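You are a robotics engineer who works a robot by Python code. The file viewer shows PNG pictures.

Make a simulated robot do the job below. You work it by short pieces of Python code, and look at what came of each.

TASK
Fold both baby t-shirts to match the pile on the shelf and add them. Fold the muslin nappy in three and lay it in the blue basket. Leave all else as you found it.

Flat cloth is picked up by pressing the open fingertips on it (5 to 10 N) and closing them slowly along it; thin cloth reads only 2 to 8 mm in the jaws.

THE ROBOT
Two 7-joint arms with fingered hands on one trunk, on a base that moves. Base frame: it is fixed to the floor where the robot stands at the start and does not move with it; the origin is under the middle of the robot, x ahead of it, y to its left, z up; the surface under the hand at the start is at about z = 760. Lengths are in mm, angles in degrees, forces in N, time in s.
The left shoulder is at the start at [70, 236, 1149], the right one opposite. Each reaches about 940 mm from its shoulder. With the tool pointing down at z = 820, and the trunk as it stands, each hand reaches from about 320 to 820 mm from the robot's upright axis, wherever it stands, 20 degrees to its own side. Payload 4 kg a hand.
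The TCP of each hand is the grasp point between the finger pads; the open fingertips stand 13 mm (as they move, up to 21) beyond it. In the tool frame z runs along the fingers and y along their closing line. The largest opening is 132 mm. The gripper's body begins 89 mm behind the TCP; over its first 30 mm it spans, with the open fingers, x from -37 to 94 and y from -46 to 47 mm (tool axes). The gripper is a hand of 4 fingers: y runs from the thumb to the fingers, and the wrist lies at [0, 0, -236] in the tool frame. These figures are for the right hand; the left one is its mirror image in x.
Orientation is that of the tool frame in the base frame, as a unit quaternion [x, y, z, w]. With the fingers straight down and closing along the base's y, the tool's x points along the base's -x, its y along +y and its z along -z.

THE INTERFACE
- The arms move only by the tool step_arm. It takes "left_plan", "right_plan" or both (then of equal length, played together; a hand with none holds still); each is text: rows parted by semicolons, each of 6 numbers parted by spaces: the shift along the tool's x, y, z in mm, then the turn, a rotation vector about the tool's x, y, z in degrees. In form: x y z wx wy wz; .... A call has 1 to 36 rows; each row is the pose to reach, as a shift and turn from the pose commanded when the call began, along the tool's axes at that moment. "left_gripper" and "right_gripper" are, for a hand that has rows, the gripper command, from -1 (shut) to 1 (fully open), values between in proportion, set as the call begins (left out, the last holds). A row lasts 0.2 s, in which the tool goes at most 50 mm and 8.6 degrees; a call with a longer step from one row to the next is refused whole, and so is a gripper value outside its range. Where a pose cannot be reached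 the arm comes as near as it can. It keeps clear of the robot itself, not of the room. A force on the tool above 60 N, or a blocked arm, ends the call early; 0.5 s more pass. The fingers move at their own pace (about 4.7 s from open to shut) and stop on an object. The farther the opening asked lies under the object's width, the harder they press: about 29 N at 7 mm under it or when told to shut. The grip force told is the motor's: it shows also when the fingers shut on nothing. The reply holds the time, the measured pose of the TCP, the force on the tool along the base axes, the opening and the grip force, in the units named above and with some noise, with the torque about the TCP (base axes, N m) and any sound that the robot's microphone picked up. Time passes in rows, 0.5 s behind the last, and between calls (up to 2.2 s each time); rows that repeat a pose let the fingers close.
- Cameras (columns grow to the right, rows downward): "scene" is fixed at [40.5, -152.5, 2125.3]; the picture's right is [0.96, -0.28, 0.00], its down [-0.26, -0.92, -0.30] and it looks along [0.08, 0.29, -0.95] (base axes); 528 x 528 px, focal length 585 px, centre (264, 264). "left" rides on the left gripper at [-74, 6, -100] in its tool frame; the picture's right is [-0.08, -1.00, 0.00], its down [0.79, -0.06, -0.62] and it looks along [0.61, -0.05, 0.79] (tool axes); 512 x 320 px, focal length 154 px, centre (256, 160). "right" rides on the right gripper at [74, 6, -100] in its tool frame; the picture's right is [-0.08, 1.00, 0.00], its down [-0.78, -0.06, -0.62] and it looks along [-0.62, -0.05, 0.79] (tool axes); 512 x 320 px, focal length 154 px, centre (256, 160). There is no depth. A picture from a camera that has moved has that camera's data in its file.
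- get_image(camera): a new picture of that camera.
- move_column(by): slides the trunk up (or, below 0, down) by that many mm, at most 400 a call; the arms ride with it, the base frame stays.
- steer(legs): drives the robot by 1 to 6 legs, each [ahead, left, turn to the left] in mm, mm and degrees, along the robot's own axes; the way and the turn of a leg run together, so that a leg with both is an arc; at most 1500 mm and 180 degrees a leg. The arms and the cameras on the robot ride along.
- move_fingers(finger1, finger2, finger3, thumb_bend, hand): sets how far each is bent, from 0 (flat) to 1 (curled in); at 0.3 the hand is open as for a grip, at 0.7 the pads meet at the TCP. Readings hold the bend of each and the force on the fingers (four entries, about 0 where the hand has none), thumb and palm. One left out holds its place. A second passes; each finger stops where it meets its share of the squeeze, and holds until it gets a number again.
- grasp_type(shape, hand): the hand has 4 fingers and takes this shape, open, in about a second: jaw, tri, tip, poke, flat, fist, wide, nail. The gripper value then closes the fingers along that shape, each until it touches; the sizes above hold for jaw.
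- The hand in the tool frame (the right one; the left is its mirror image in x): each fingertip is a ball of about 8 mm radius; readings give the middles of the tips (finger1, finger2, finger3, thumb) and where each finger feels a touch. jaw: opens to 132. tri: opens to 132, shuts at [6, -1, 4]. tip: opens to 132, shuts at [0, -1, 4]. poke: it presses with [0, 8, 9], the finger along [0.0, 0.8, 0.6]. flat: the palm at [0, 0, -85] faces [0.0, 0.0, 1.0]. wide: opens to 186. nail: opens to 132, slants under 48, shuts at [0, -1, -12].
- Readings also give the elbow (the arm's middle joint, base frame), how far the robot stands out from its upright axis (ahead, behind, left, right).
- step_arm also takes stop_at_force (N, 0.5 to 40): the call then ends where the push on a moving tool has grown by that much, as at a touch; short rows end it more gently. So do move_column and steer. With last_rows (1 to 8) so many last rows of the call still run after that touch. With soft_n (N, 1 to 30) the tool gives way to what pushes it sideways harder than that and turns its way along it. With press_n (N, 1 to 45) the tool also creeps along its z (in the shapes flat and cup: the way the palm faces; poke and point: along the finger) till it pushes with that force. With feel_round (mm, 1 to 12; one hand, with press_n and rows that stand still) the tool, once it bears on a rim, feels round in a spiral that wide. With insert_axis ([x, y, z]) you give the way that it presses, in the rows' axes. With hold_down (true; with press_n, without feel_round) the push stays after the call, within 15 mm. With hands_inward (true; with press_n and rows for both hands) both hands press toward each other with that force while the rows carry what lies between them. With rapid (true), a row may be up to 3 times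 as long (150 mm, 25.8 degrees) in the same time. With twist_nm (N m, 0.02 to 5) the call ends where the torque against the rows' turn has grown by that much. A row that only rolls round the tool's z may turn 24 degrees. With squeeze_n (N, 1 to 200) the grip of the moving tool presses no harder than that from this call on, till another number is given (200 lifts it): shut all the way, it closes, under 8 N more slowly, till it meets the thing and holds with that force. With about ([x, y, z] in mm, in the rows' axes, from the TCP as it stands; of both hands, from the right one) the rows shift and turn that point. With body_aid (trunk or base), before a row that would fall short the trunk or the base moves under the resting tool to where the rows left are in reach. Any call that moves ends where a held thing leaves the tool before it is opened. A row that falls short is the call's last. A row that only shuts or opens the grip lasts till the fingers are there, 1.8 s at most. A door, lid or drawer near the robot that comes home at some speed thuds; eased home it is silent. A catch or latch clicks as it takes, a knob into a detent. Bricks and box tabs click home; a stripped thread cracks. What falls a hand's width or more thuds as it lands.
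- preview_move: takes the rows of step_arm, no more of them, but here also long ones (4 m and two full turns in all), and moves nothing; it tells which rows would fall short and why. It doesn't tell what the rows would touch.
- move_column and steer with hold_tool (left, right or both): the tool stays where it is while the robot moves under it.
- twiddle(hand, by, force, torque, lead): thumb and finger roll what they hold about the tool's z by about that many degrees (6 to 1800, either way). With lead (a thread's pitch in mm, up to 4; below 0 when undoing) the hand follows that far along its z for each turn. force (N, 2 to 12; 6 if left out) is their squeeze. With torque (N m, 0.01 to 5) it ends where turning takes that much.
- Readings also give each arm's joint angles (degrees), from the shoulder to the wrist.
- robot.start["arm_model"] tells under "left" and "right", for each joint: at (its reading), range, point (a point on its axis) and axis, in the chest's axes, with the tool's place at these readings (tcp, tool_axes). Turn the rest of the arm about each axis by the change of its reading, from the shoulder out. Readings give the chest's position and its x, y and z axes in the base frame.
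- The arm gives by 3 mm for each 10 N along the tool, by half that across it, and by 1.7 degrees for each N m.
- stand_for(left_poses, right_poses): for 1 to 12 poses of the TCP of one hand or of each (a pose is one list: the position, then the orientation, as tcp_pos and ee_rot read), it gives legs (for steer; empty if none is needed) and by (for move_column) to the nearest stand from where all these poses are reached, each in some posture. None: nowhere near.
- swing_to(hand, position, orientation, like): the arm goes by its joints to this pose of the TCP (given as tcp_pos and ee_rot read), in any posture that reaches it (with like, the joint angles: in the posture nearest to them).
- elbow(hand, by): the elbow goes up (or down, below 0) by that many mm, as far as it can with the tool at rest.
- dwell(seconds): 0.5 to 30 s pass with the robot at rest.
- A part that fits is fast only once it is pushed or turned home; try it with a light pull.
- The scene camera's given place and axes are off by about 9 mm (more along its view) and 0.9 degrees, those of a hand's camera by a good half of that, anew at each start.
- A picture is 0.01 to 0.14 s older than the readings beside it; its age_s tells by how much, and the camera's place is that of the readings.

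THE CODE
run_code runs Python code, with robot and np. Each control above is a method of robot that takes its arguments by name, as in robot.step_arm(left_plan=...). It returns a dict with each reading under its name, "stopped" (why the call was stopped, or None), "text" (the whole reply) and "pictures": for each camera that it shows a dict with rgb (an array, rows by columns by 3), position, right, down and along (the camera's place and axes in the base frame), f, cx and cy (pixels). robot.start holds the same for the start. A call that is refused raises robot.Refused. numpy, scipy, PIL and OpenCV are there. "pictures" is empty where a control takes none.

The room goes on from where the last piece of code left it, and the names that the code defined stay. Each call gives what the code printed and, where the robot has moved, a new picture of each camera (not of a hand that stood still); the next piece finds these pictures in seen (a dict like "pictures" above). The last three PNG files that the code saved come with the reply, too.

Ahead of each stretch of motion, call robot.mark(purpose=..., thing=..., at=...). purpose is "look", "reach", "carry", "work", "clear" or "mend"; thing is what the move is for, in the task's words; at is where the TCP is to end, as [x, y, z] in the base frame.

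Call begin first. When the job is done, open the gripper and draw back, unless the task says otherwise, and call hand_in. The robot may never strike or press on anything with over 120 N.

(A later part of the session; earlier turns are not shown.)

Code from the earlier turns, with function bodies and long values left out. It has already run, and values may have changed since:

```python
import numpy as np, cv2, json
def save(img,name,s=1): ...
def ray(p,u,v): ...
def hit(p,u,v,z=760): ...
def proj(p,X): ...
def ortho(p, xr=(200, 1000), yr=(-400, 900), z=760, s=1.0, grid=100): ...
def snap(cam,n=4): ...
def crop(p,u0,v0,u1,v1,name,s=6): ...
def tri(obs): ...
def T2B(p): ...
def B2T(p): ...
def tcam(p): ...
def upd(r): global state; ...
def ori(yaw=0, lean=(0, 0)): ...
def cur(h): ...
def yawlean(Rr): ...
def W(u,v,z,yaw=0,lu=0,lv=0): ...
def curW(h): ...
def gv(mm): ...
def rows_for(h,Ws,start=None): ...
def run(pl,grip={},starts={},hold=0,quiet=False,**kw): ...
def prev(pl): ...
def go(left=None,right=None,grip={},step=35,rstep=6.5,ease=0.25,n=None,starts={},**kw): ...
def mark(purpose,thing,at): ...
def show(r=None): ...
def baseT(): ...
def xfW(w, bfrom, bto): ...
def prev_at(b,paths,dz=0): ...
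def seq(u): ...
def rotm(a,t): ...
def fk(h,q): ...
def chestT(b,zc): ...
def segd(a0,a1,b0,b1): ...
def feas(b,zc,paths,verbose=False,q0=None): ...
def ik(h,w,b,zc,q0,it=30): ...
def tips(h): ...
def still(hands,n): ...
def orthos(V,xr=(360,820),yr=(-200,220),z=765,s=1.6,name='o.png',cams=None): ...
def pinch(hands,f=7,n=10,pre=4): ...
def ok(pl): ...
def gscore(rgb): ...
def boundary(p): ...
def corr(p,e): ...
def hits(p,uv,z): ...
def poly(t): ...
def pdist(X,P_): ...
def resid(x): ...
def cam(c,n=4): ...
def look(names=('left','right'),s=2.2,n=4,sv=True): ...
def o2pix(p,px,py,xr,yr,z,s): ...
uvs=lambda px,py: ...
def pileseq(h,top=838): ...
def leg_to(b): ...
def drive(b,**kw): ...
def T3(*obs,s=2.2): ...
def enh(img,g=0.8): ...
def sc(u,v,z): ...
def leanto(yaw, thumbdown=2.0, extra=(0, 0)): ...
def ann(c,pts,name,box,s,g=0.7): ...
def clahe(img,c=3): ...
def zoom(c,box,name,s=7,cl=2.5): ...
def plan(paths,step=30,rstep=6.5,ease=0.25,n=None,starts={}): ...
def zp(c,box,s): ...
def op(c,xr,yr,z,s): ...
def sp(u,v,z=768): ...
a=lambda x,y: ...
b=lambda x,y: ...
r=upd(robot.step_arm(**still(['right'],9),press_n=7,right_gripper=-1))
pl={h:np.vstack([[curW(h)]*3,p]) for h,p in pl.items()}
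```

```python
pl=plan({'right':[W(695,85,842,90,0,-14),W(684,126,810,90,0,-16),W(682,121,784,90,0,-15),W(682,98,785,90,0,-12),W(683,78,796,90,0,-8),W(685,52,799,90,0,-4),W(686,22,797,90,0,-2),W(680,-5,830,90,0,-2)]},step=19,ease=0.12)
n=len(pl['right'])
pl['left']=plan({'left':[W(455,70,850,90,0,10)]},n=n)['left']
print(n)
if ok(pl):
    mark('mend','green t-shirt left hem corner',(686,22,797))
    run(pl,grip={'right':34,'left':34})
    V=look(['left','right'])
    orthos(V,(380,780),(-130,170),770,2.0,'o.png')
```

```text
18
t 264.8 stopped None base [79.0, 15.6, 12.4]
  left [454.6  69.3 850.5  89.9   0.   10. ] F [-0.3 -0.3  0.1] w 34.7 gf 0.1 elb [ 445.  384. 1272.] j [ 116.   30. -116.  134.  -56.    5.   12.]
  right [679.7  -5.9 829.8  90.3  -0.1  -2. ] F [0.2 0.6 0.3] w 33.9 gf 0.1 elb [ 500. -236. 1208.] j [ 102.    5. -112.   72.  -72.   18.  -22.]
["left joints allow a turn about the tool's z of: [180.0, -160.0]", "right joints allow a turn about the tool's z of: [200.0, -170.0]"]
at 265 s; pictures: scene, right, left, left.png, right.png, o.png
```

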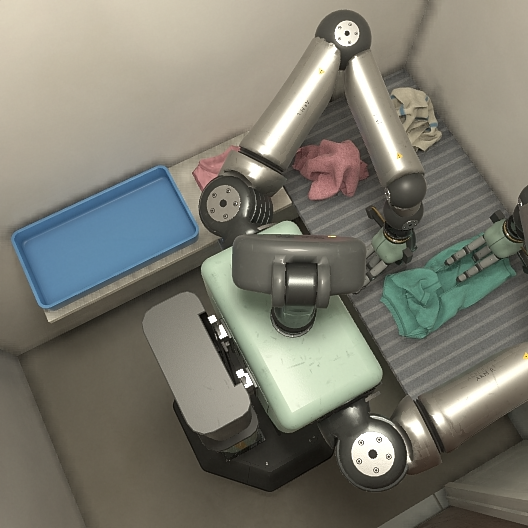

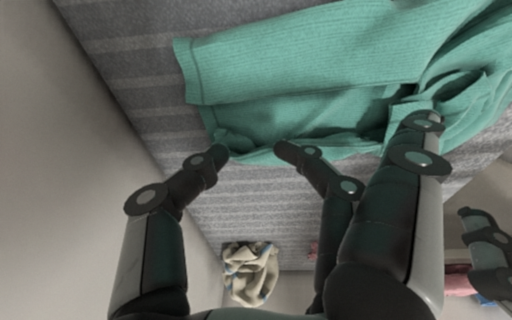

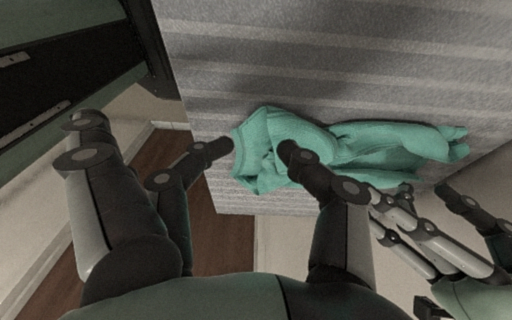

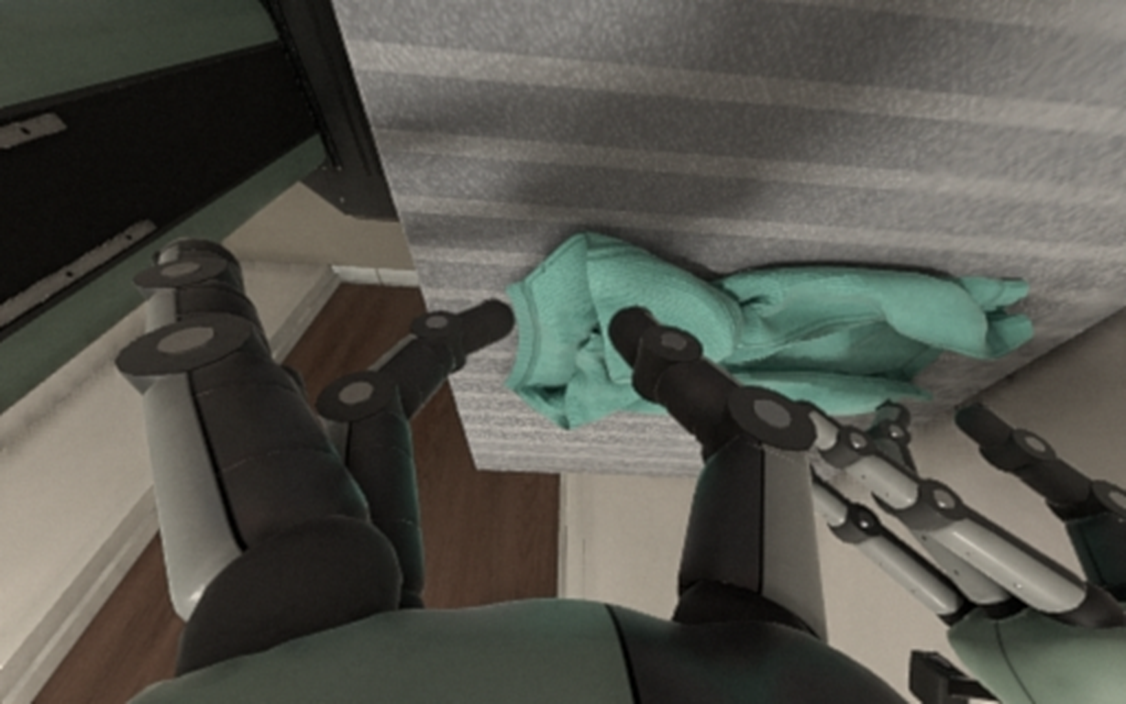

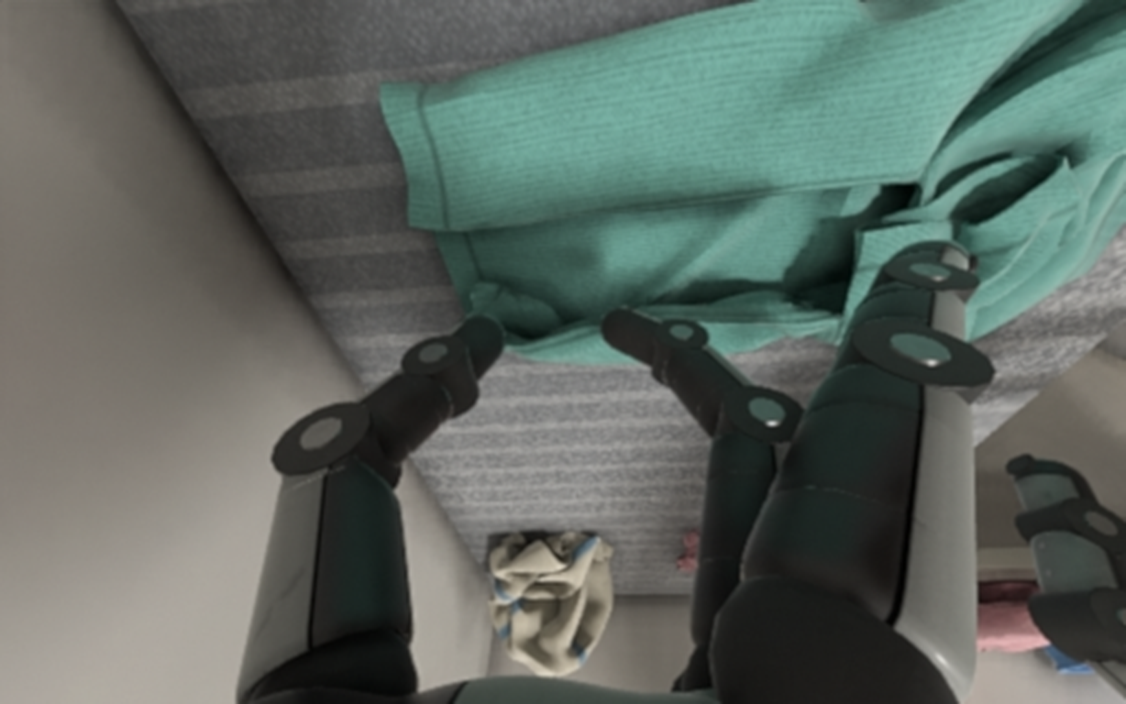

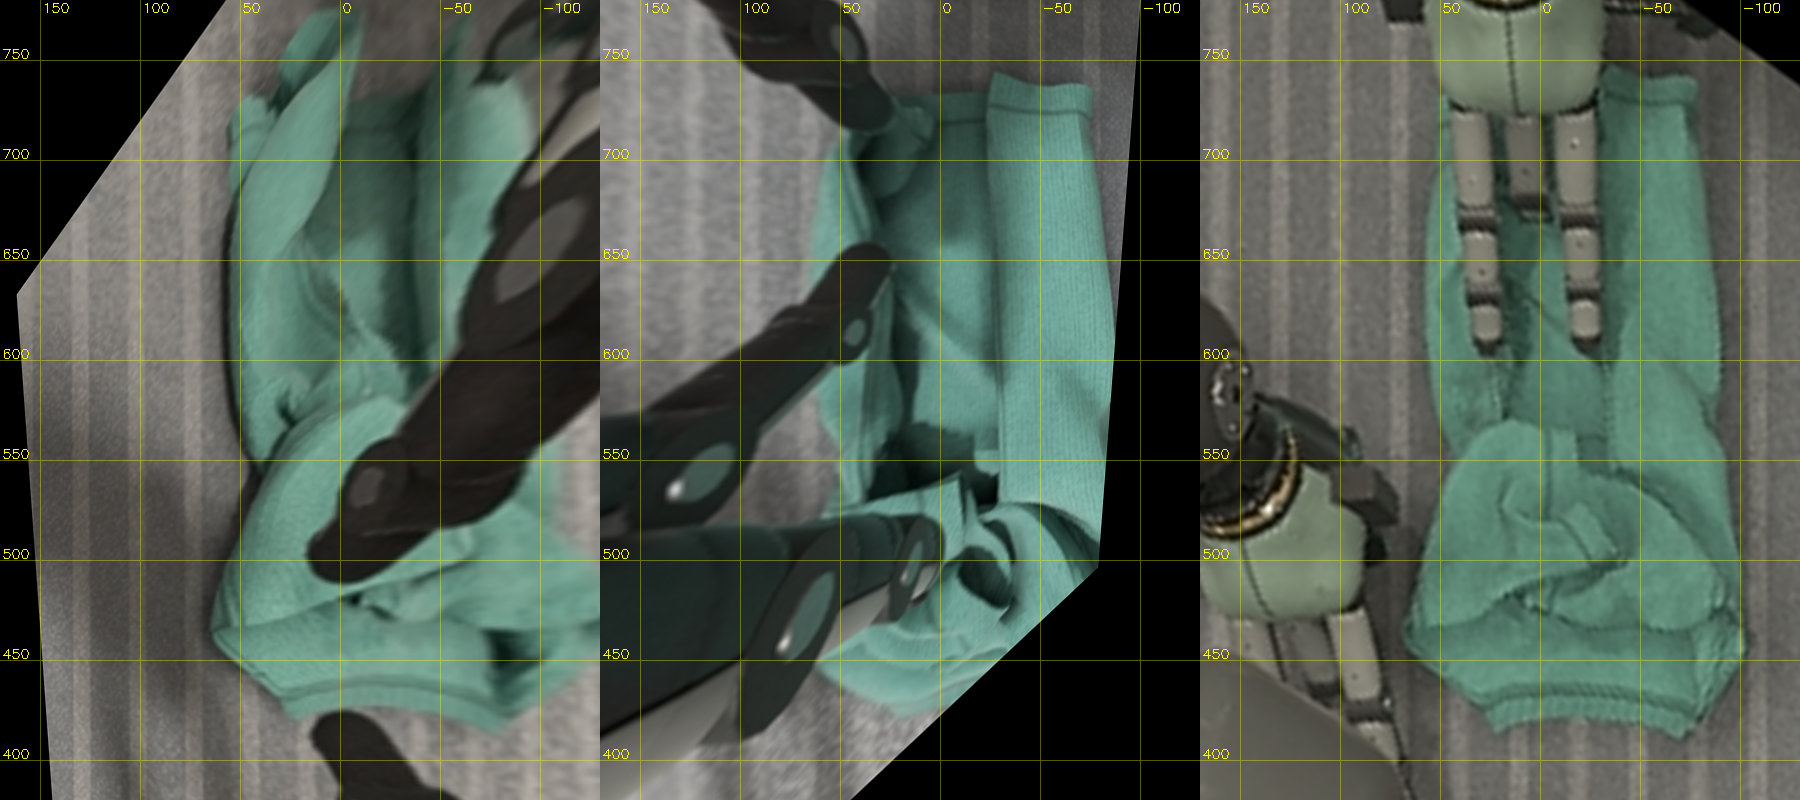

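```python
pl=plan({'left':[W(456,60,846,90,-1,9),W(460,45,828,90,-3,7)],'right':[W(570,-55,862,90,-1,-6),W(455,-83,828,90,-3,-7)]},step=36)
if ok(pl):
    mark('reach','green t-shirt shoulders',(455,-83,828))
    run(pl,grip={'right':36,'left':36})
    Vp=V
    V=look(['left','right'])
    orthos(V,(380,780),(-140,110),770,2.4,'o.png')
```

```text
t 267.9 stopped None base [79.0, 15.6, 12.4]
  left [460.7  45.7 828.3  90.1  -2.9   7.1] F [-0.7 -0.5 -0.3] w 36.2 gf 0.1 elb [ 466.  336. 1268.] j [ 114.   21. -117.  131.  -56.    0.   16.]
  right [454.7 -81.7 828.9  89.8  -3.   -7. ] F [ 0.1  0.4 -0.2] w 35.5 gf 0.1 elb [ 460. -390. 1218.] j [ 105.   31. -108.  135.  -68.   -3.   12.]
["left joints allow a turn about the tool's z of: [190.0, -160.0]", "right joints allow a turn about the tool's z of: [160.0, -180.0]"]
at 268 s; pictures: scene, right, left, left.png, right.png, o.png
```

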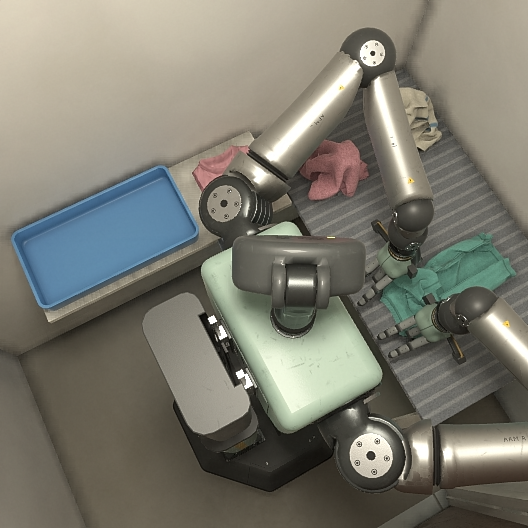

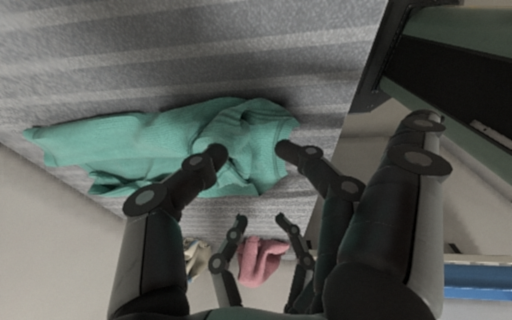

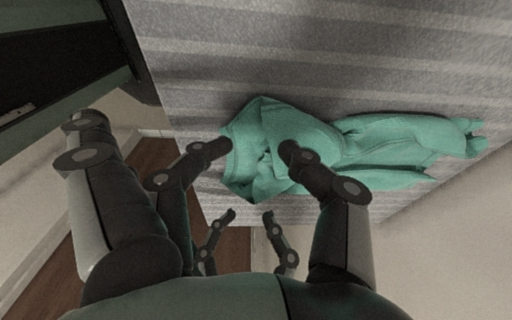

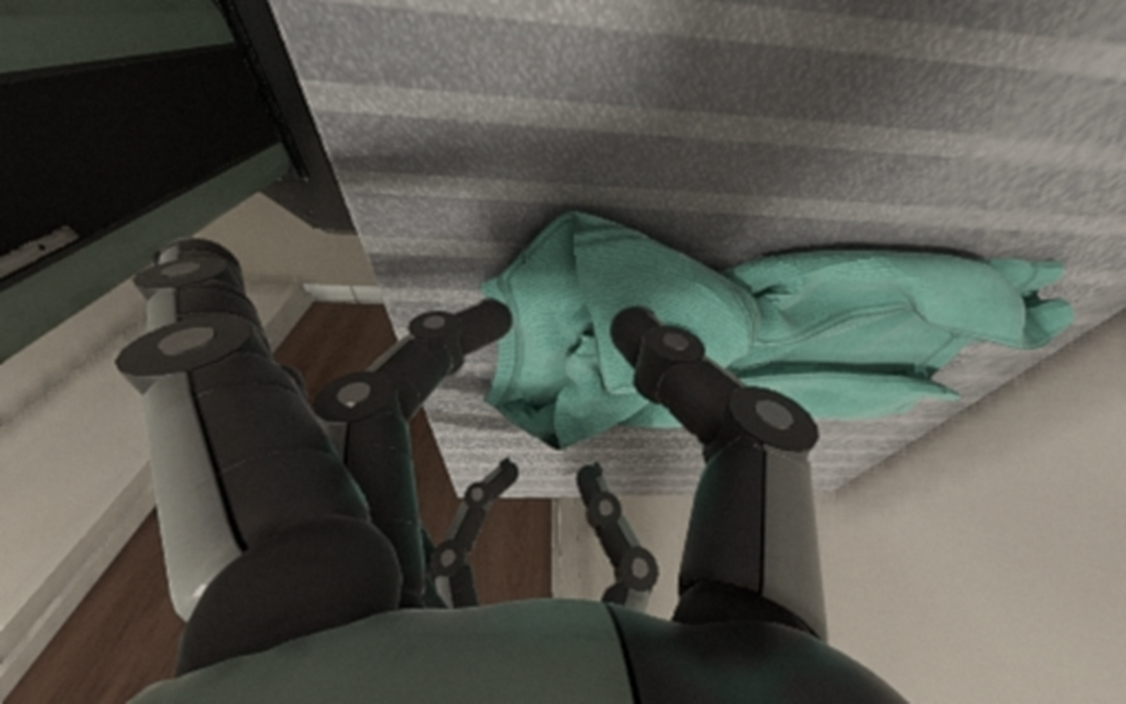

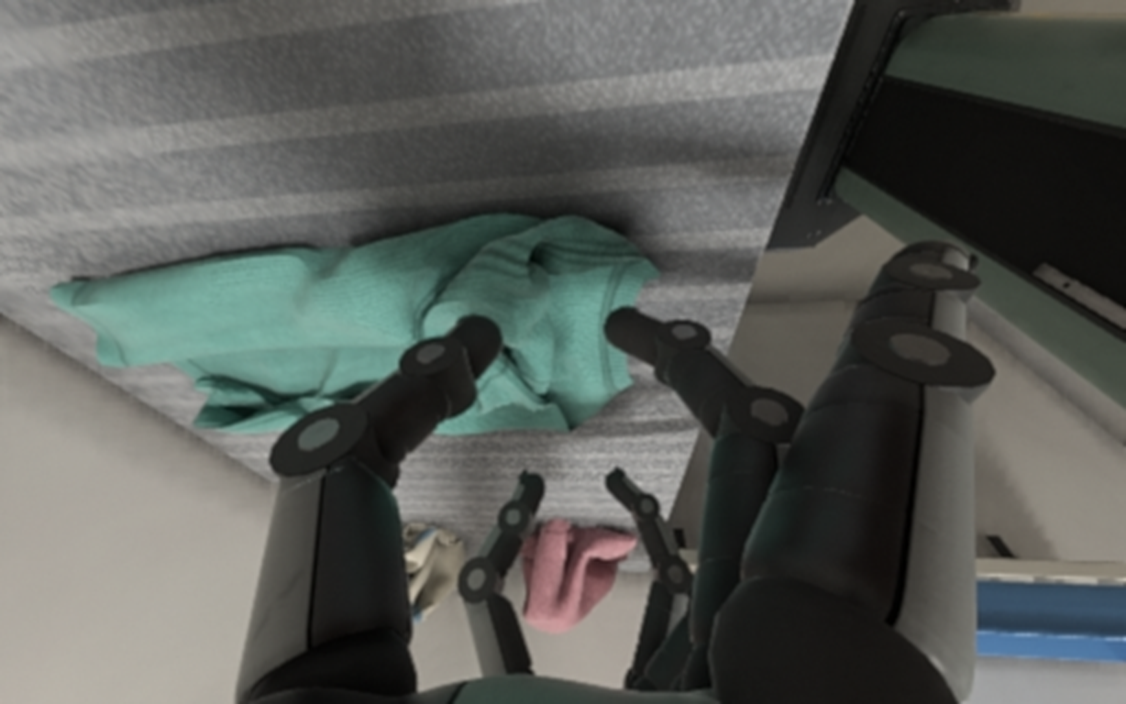

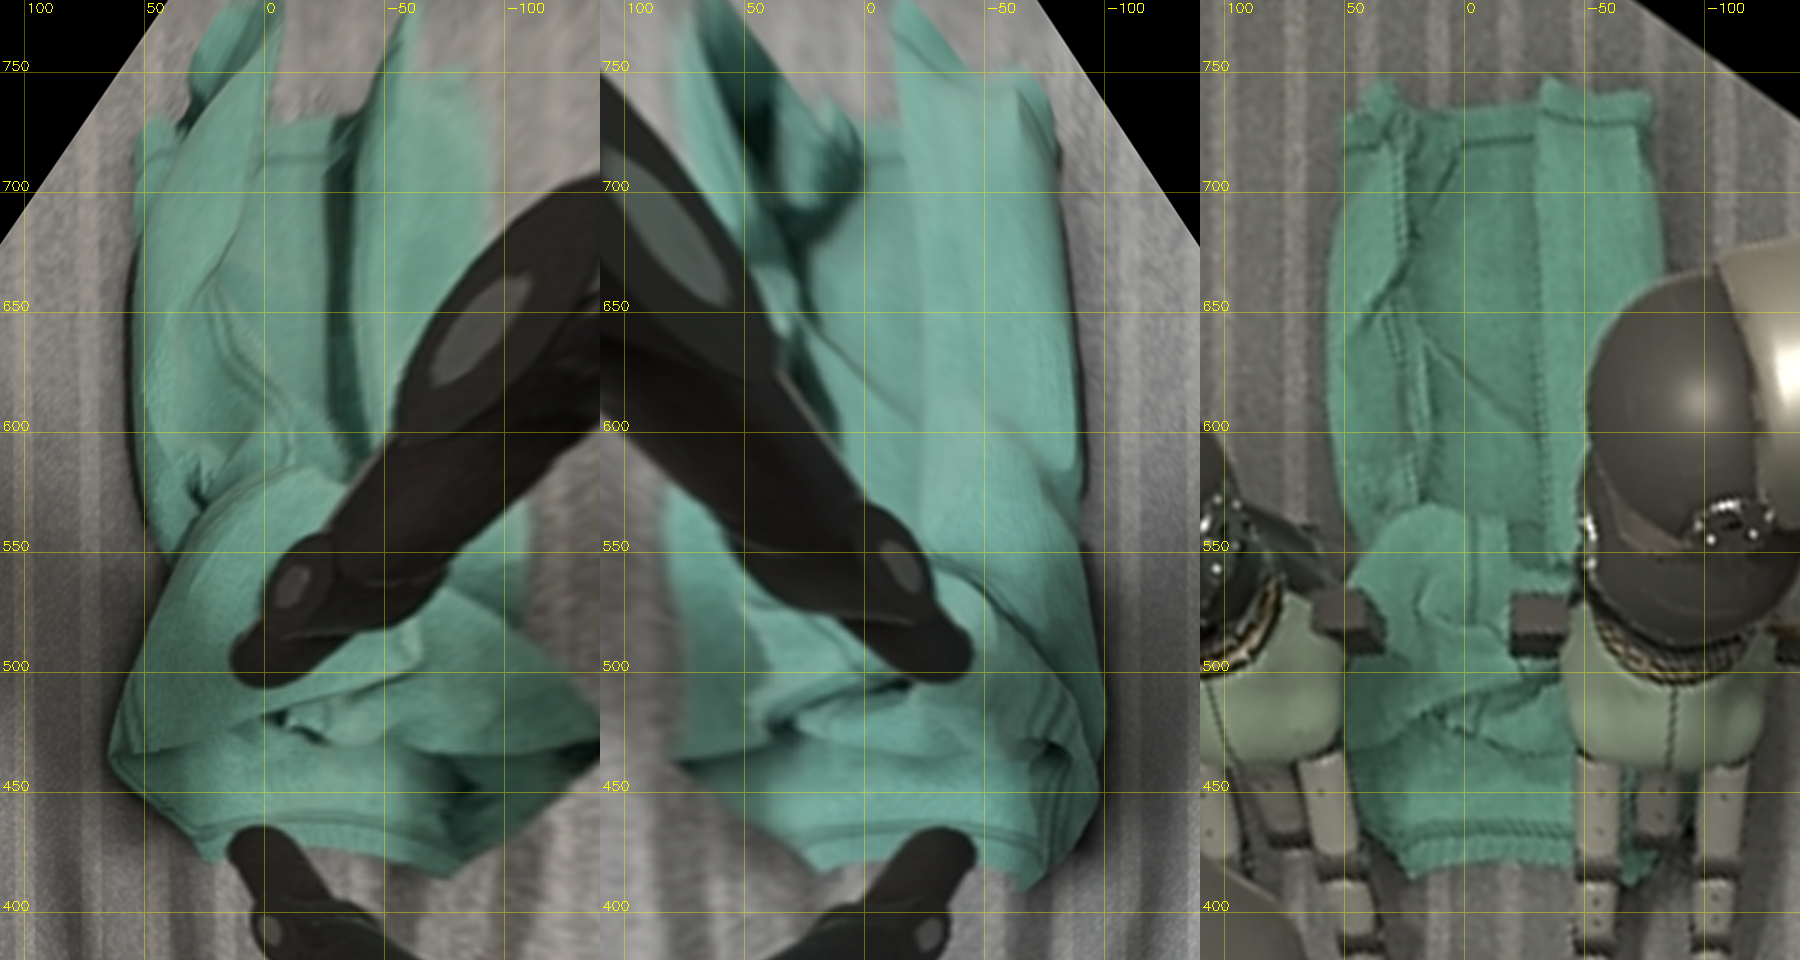

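```python
pl=plan({'left':[W(467,42,784,90,-1,5)],'right':[W(457,-80,784,90,-1,-5)]},step=14)
run(pl,quiet=True)
r=pinch(['left','right'],f=8,n=9,pre=4)
V=look(['left','right'])
```

```text
touch [('left', array([467. ,  41.1, 776.1]), 6.0), ('right', array([457.1, -79.5, 777.8]), 4.9)]
t 274.9 stopped None base [79.0, 15.6, 12.4]
  left [468.5  40.5 775.   90.2  -1.4   4.8] F [ 1.3 -0.6  8.2] w 10.6 gf 28.8 elb [ 486.  311. 1230.] j [ 107.   17. -121.  124.  -56.   -3.   13.]
  right [459.3 -78.7 775.2  89.7  -1.7  -5. ] F [ 3.3 -0.6  8.5] w 13.6 gf 28.8 elb [ 476. -370. 1185.] j [  99.   27. -112.  129.  -66.   -8.    8.]
["left joints allow a turn about the tool's z of: [190.0, -160.0]", "right joints allow a turn about the tool's z of: [160.0, -180.0]"]
at 275 s; pictures: scene, right, left, left.png, right.png
```

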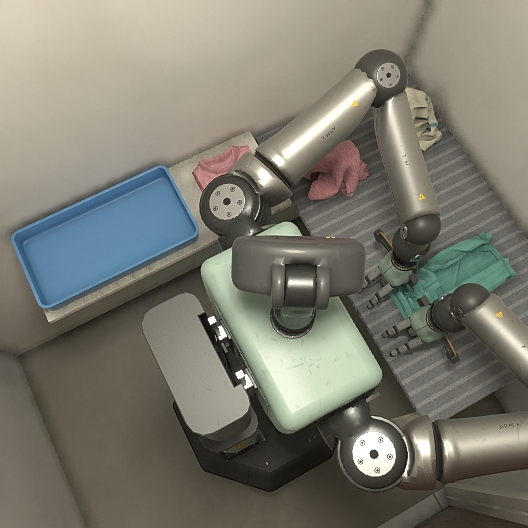

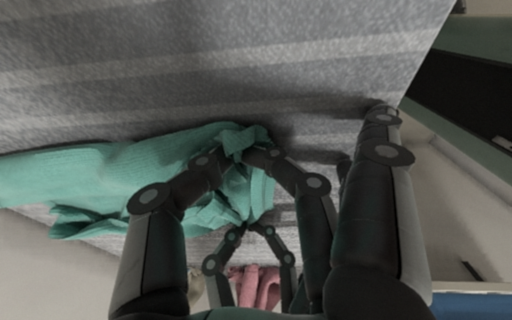

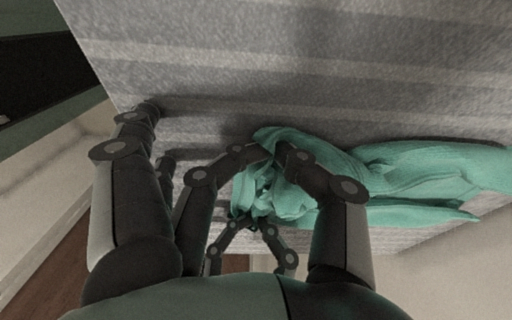

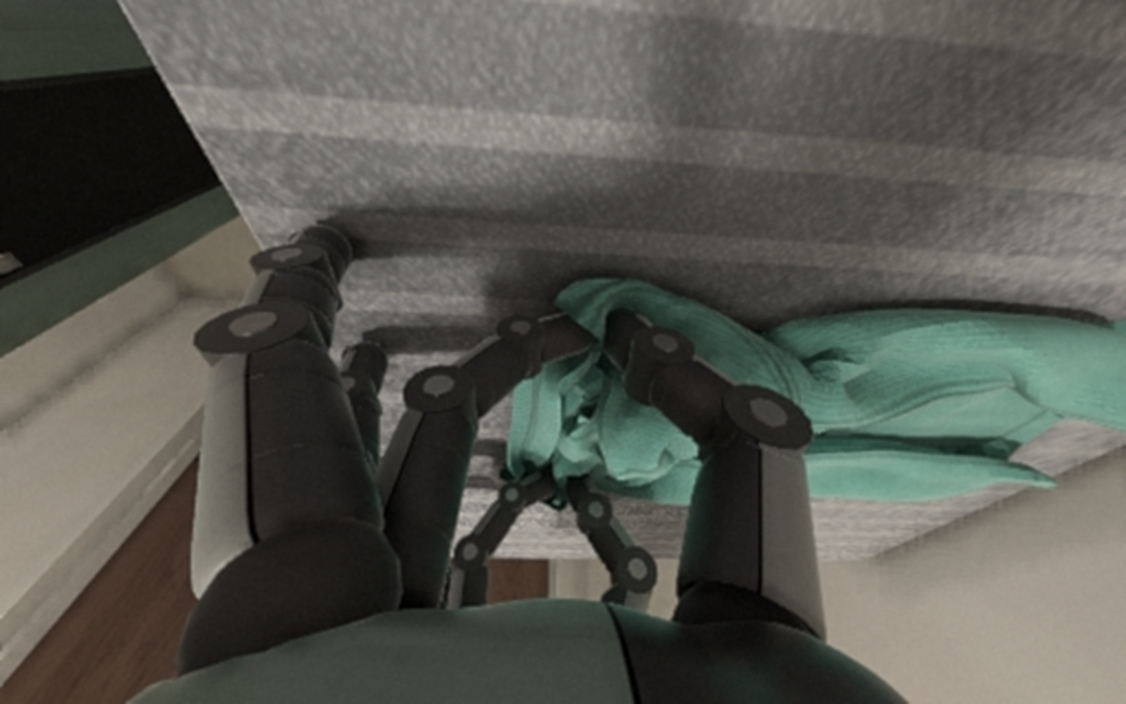

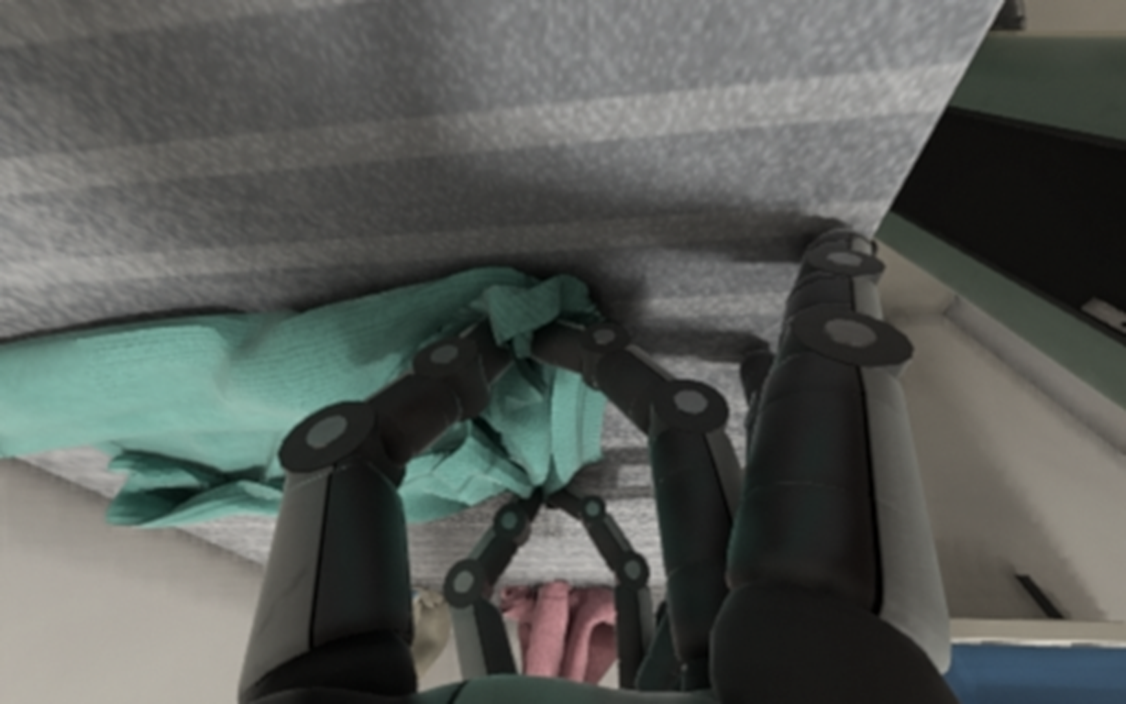

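```python
show()
pl=plan({'left':[W(480,42,818,90,0,5),W(515,44,858,90,3,5),W(572,46,880,90,8,4)],
         'right':[W(471,-80,820,90,0,-5),W(510,-79,863,90,3,-5),W(572,-77,888,90,8,-5)]},step=22)
if ok(pl):
    mark('work','green t-shirt half fold',(572,-77,888))
    run(pl)
    V=look(['left','right'])
    save(clahe(ortho(V['scene'],(380,800),(-160,130),775,2.6,50),2.0),'o.png')
```

```text
t 274.9 stopped None base [79.0, 15.6, 12.4]
  left [468.5  40.5 775.   90.2  -1.4   4.8] F [ 1.3 -0.6  8.2] w 10.6 gf 28.8 elb [ 486.  311. 1230.] j [ 107.   17. -121.  124.  -56.   -3.   13.]
  right [459.3 -78.7 775.2  89.7  -1.7  -5. ] F [ 3.3 -0.6  8.5] w 13.6 gf 28.8 elb [ 476. -370. 1185.] j [  99.   27. -112.  129.  -66.   -8.    8.]
["left joints allow a turn about the tool's z of: [190.0, -160.0]", "right joints allow a turn about the tool's z of: [160.0, -180.0]"]
t 277.6 stopped None base [79.0, 15.6, 12.4]
  left [570.8  45.7 876.7  90.    8.3   3.9] F [-0.  -1.   0.1] w 10.6 gf 28.8 elb [ 468.  306. 1284.] j [ 116.   16. -118.  100.  -62.   29.   -6.]
  right [571.9 -77.  883.5  90.1   8.8  -4.8] F [ 0.1  0.7 -0.2] w 13.0 gf 29.2 elb [ 467. -345. 1261.] j [ 112.   23. -112.  101.  -70.   26.  -12.]
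["left joints allow a turn about the tool's z of: [180.0, -180.0]", "right joints allow a turn about the tool's z of: [180.0, -170.0]"]
at 278 s; pictures: scene, right, left, left.png, right.png, o.png
```

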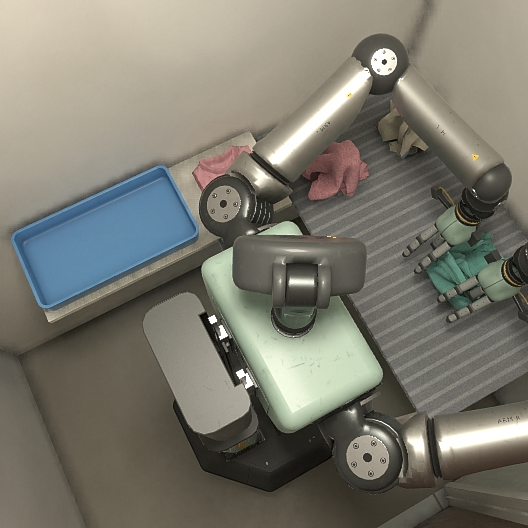

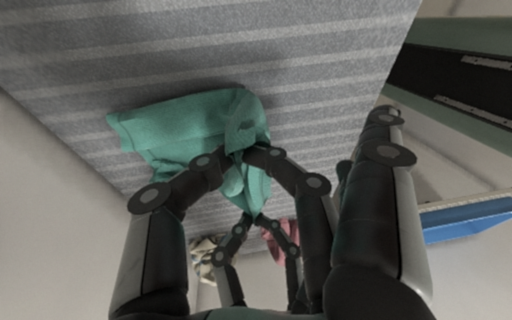

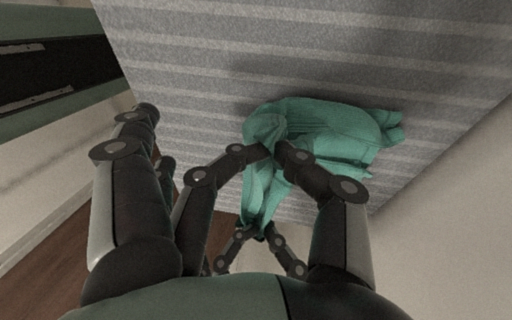

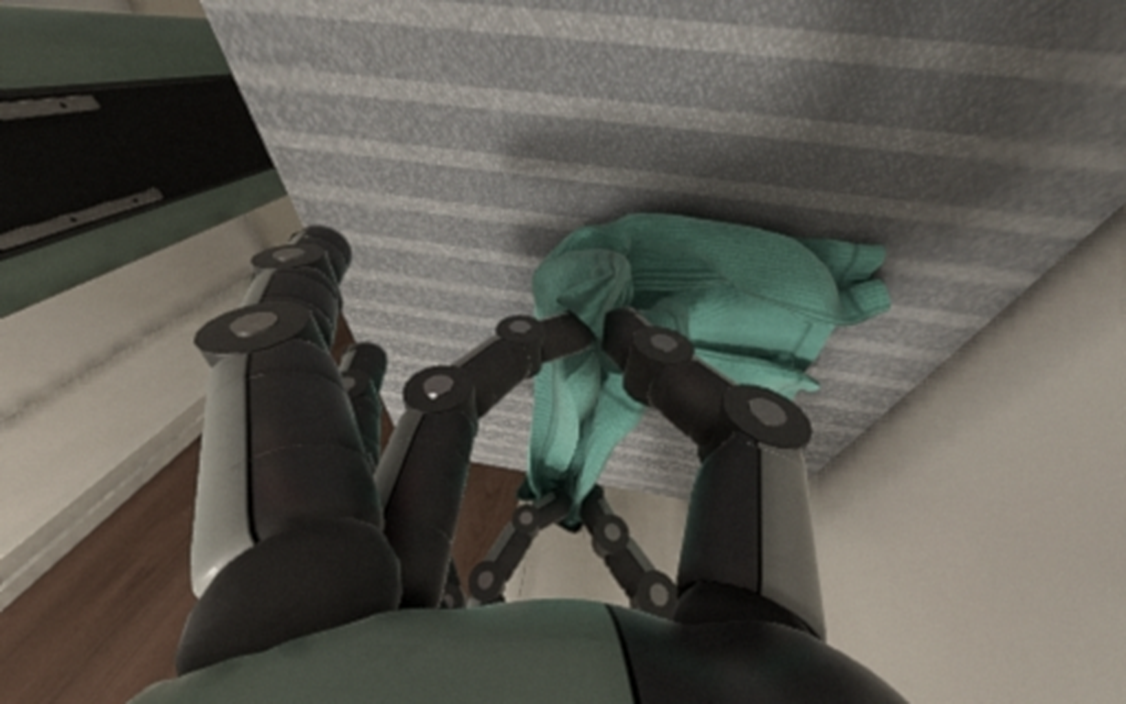

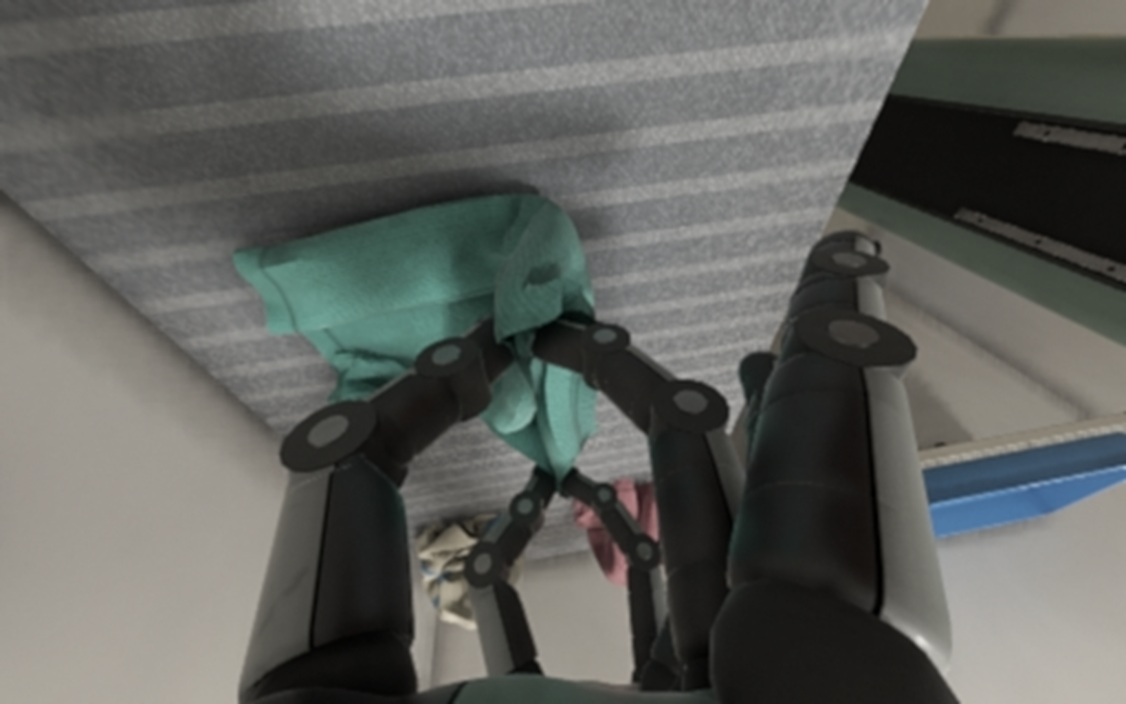

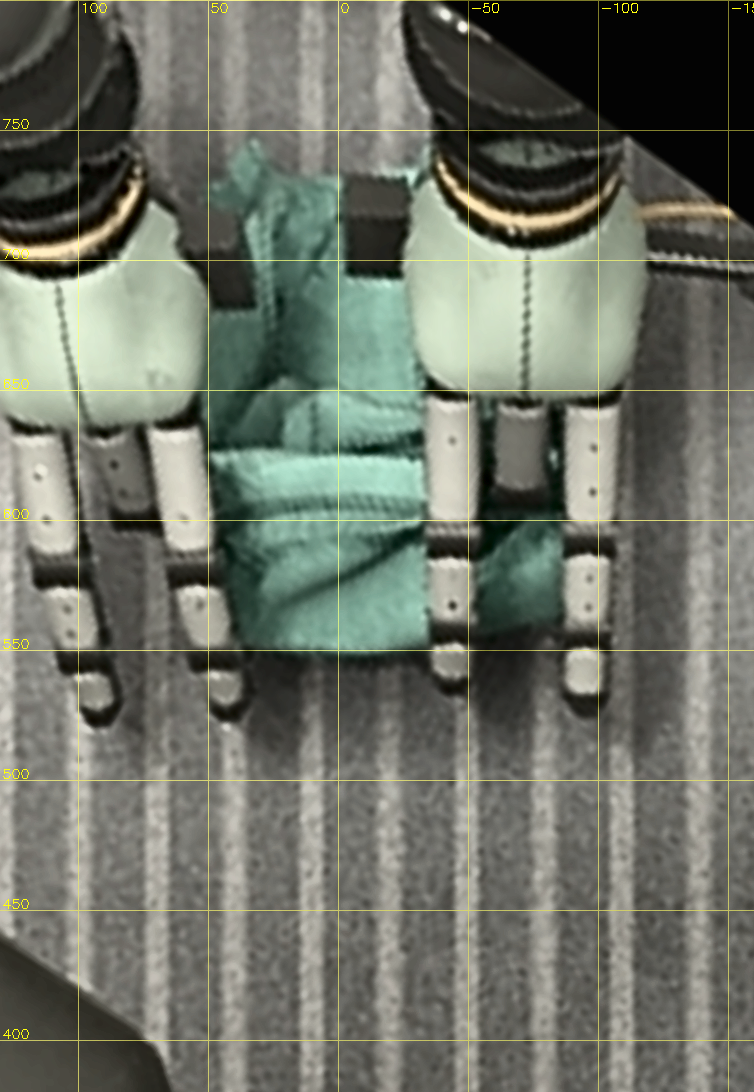

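```python
pl=plan({'left':[W(625,50,868,90,16,3),W(664,53,838,90,19,2),W(679,55,808,90,19,2)],
         'right':[W(632,-72,874,90,16,-5),W(675,-69,841,90,18,-5),W(692,-67,808,90,17,-5)]},step=22)
if ok(pl):
    mark('work','green t-shirt half fold',(692,-67,808))
    run(pl)
    V=look(['left','right'])
    save(clahe(ortho(V['scene'],(480,830),(-160,130),785,3,50),2.0),'o.png')
```

```text
t 284.7 stopped None base [79.0, 15.6, 12.4]
  left [679.   54.8 807.6  90.   19.    1.9] F [ 0.2 -1.3  0.9] w 10.4 gf 28.9 elb [ 492.  176. 1213.] j [ 105.   -7. -145.   54.  -54.   61.  -25.]
  right [691.7 -66.  807.9  90.4  17.   -4.9] F [0.1 0.4 0.2] w 12.5 gf 28.6 elb [ 497. -200. 1210.] j [ 104.   -3. -141.   54.  -56.   57.  -29.]
["left joints allow a turn about the tool's z of: [140.0, 0.0]", "right joints allow a turn about the tool's z of: [0.0, -150.0]"]
at 285 s; pictures: scene, right, left, left.png, right.png, o.png
```

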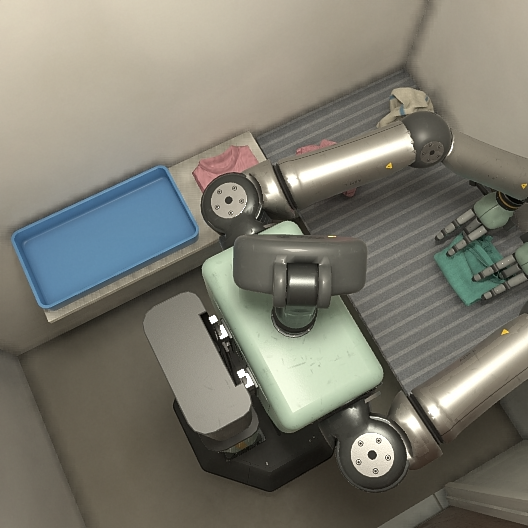

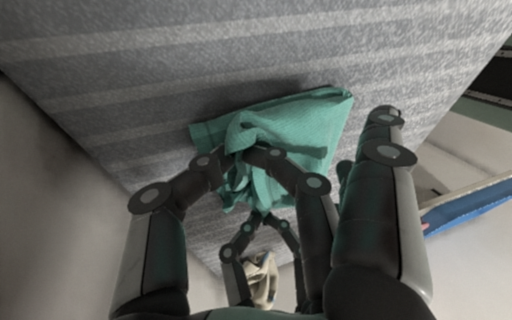

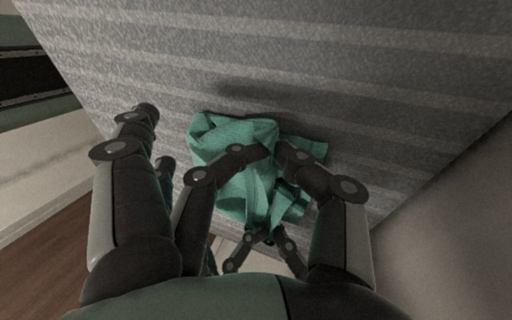

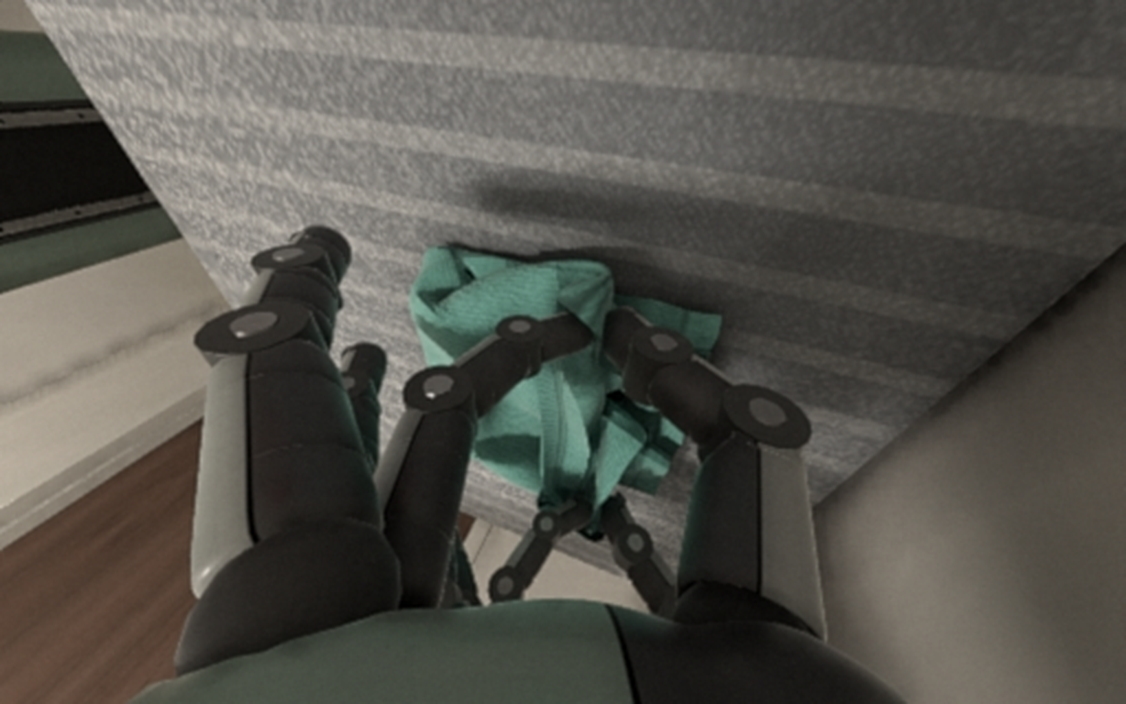

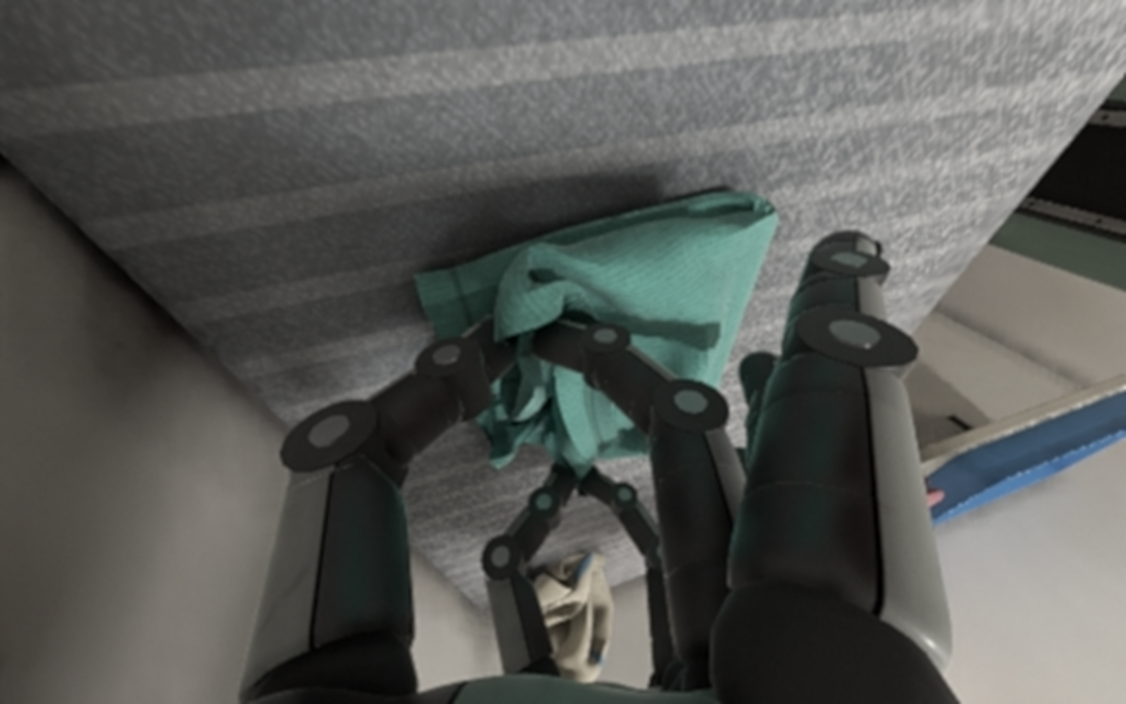

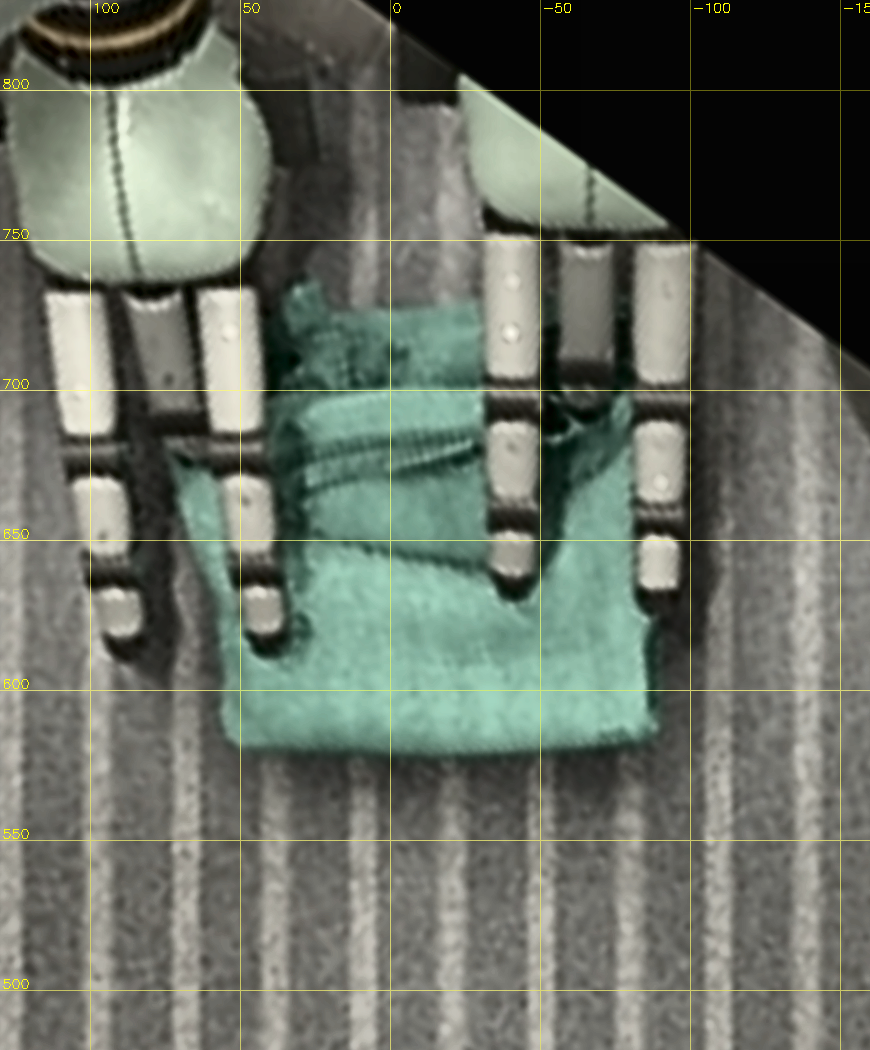

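```python
pl=plan({'left':[W(700,53,808,90,14,2),W(722,52,812,90,8,3),W(725,55,850,90,3,4)],
         'right':[W(712,-65,808,90,12,-5),W(733,-64,812,90,6,-5),W(733,-68,850,90,2,-5)]},step=14)
pl={h:np.vstack([[curW(h)]*2,p]) for h,p in pl.items()}
if ok(pl):
    mark('clear','green t-shirt half fold',(733,-68,850))
    run(pl,grip={'left':28,'right':28})
    V=look(['left','right'])
    save(clahe(ortho(V['scene'],(480,830),(-160,130),785,3,50),2.0),'o.png')
```

```text
t 288.3 stopped None base [79.0, 15.6, 12.4]
  left [725.7  55.1 849.6  89.7   3.2   4.3] F [-0.5 -0.5 -0.3] w 26.6 gf 0.1 elb [ 492.  232. 1239.] j [ 108.    4. -128.   63.  -62.   37.  -28.]
  right [732.3 -68.4 850.3  90.    2.   -5.2] F [0.3 0.3 0. ] w 28.2 gf 0.0 elb [ 493. -250. 1234.] j [ 107.    7. -124.   63.  -64.   34.  -30.]
["left joints allow a turn about the tool's z of: [160.0, -210.0]", "right joints allow a turn about the tool's z of: [210.0, -160.0]"]
at 288 s; pictures: scene, right, left, left.png, right.png, o.png
```

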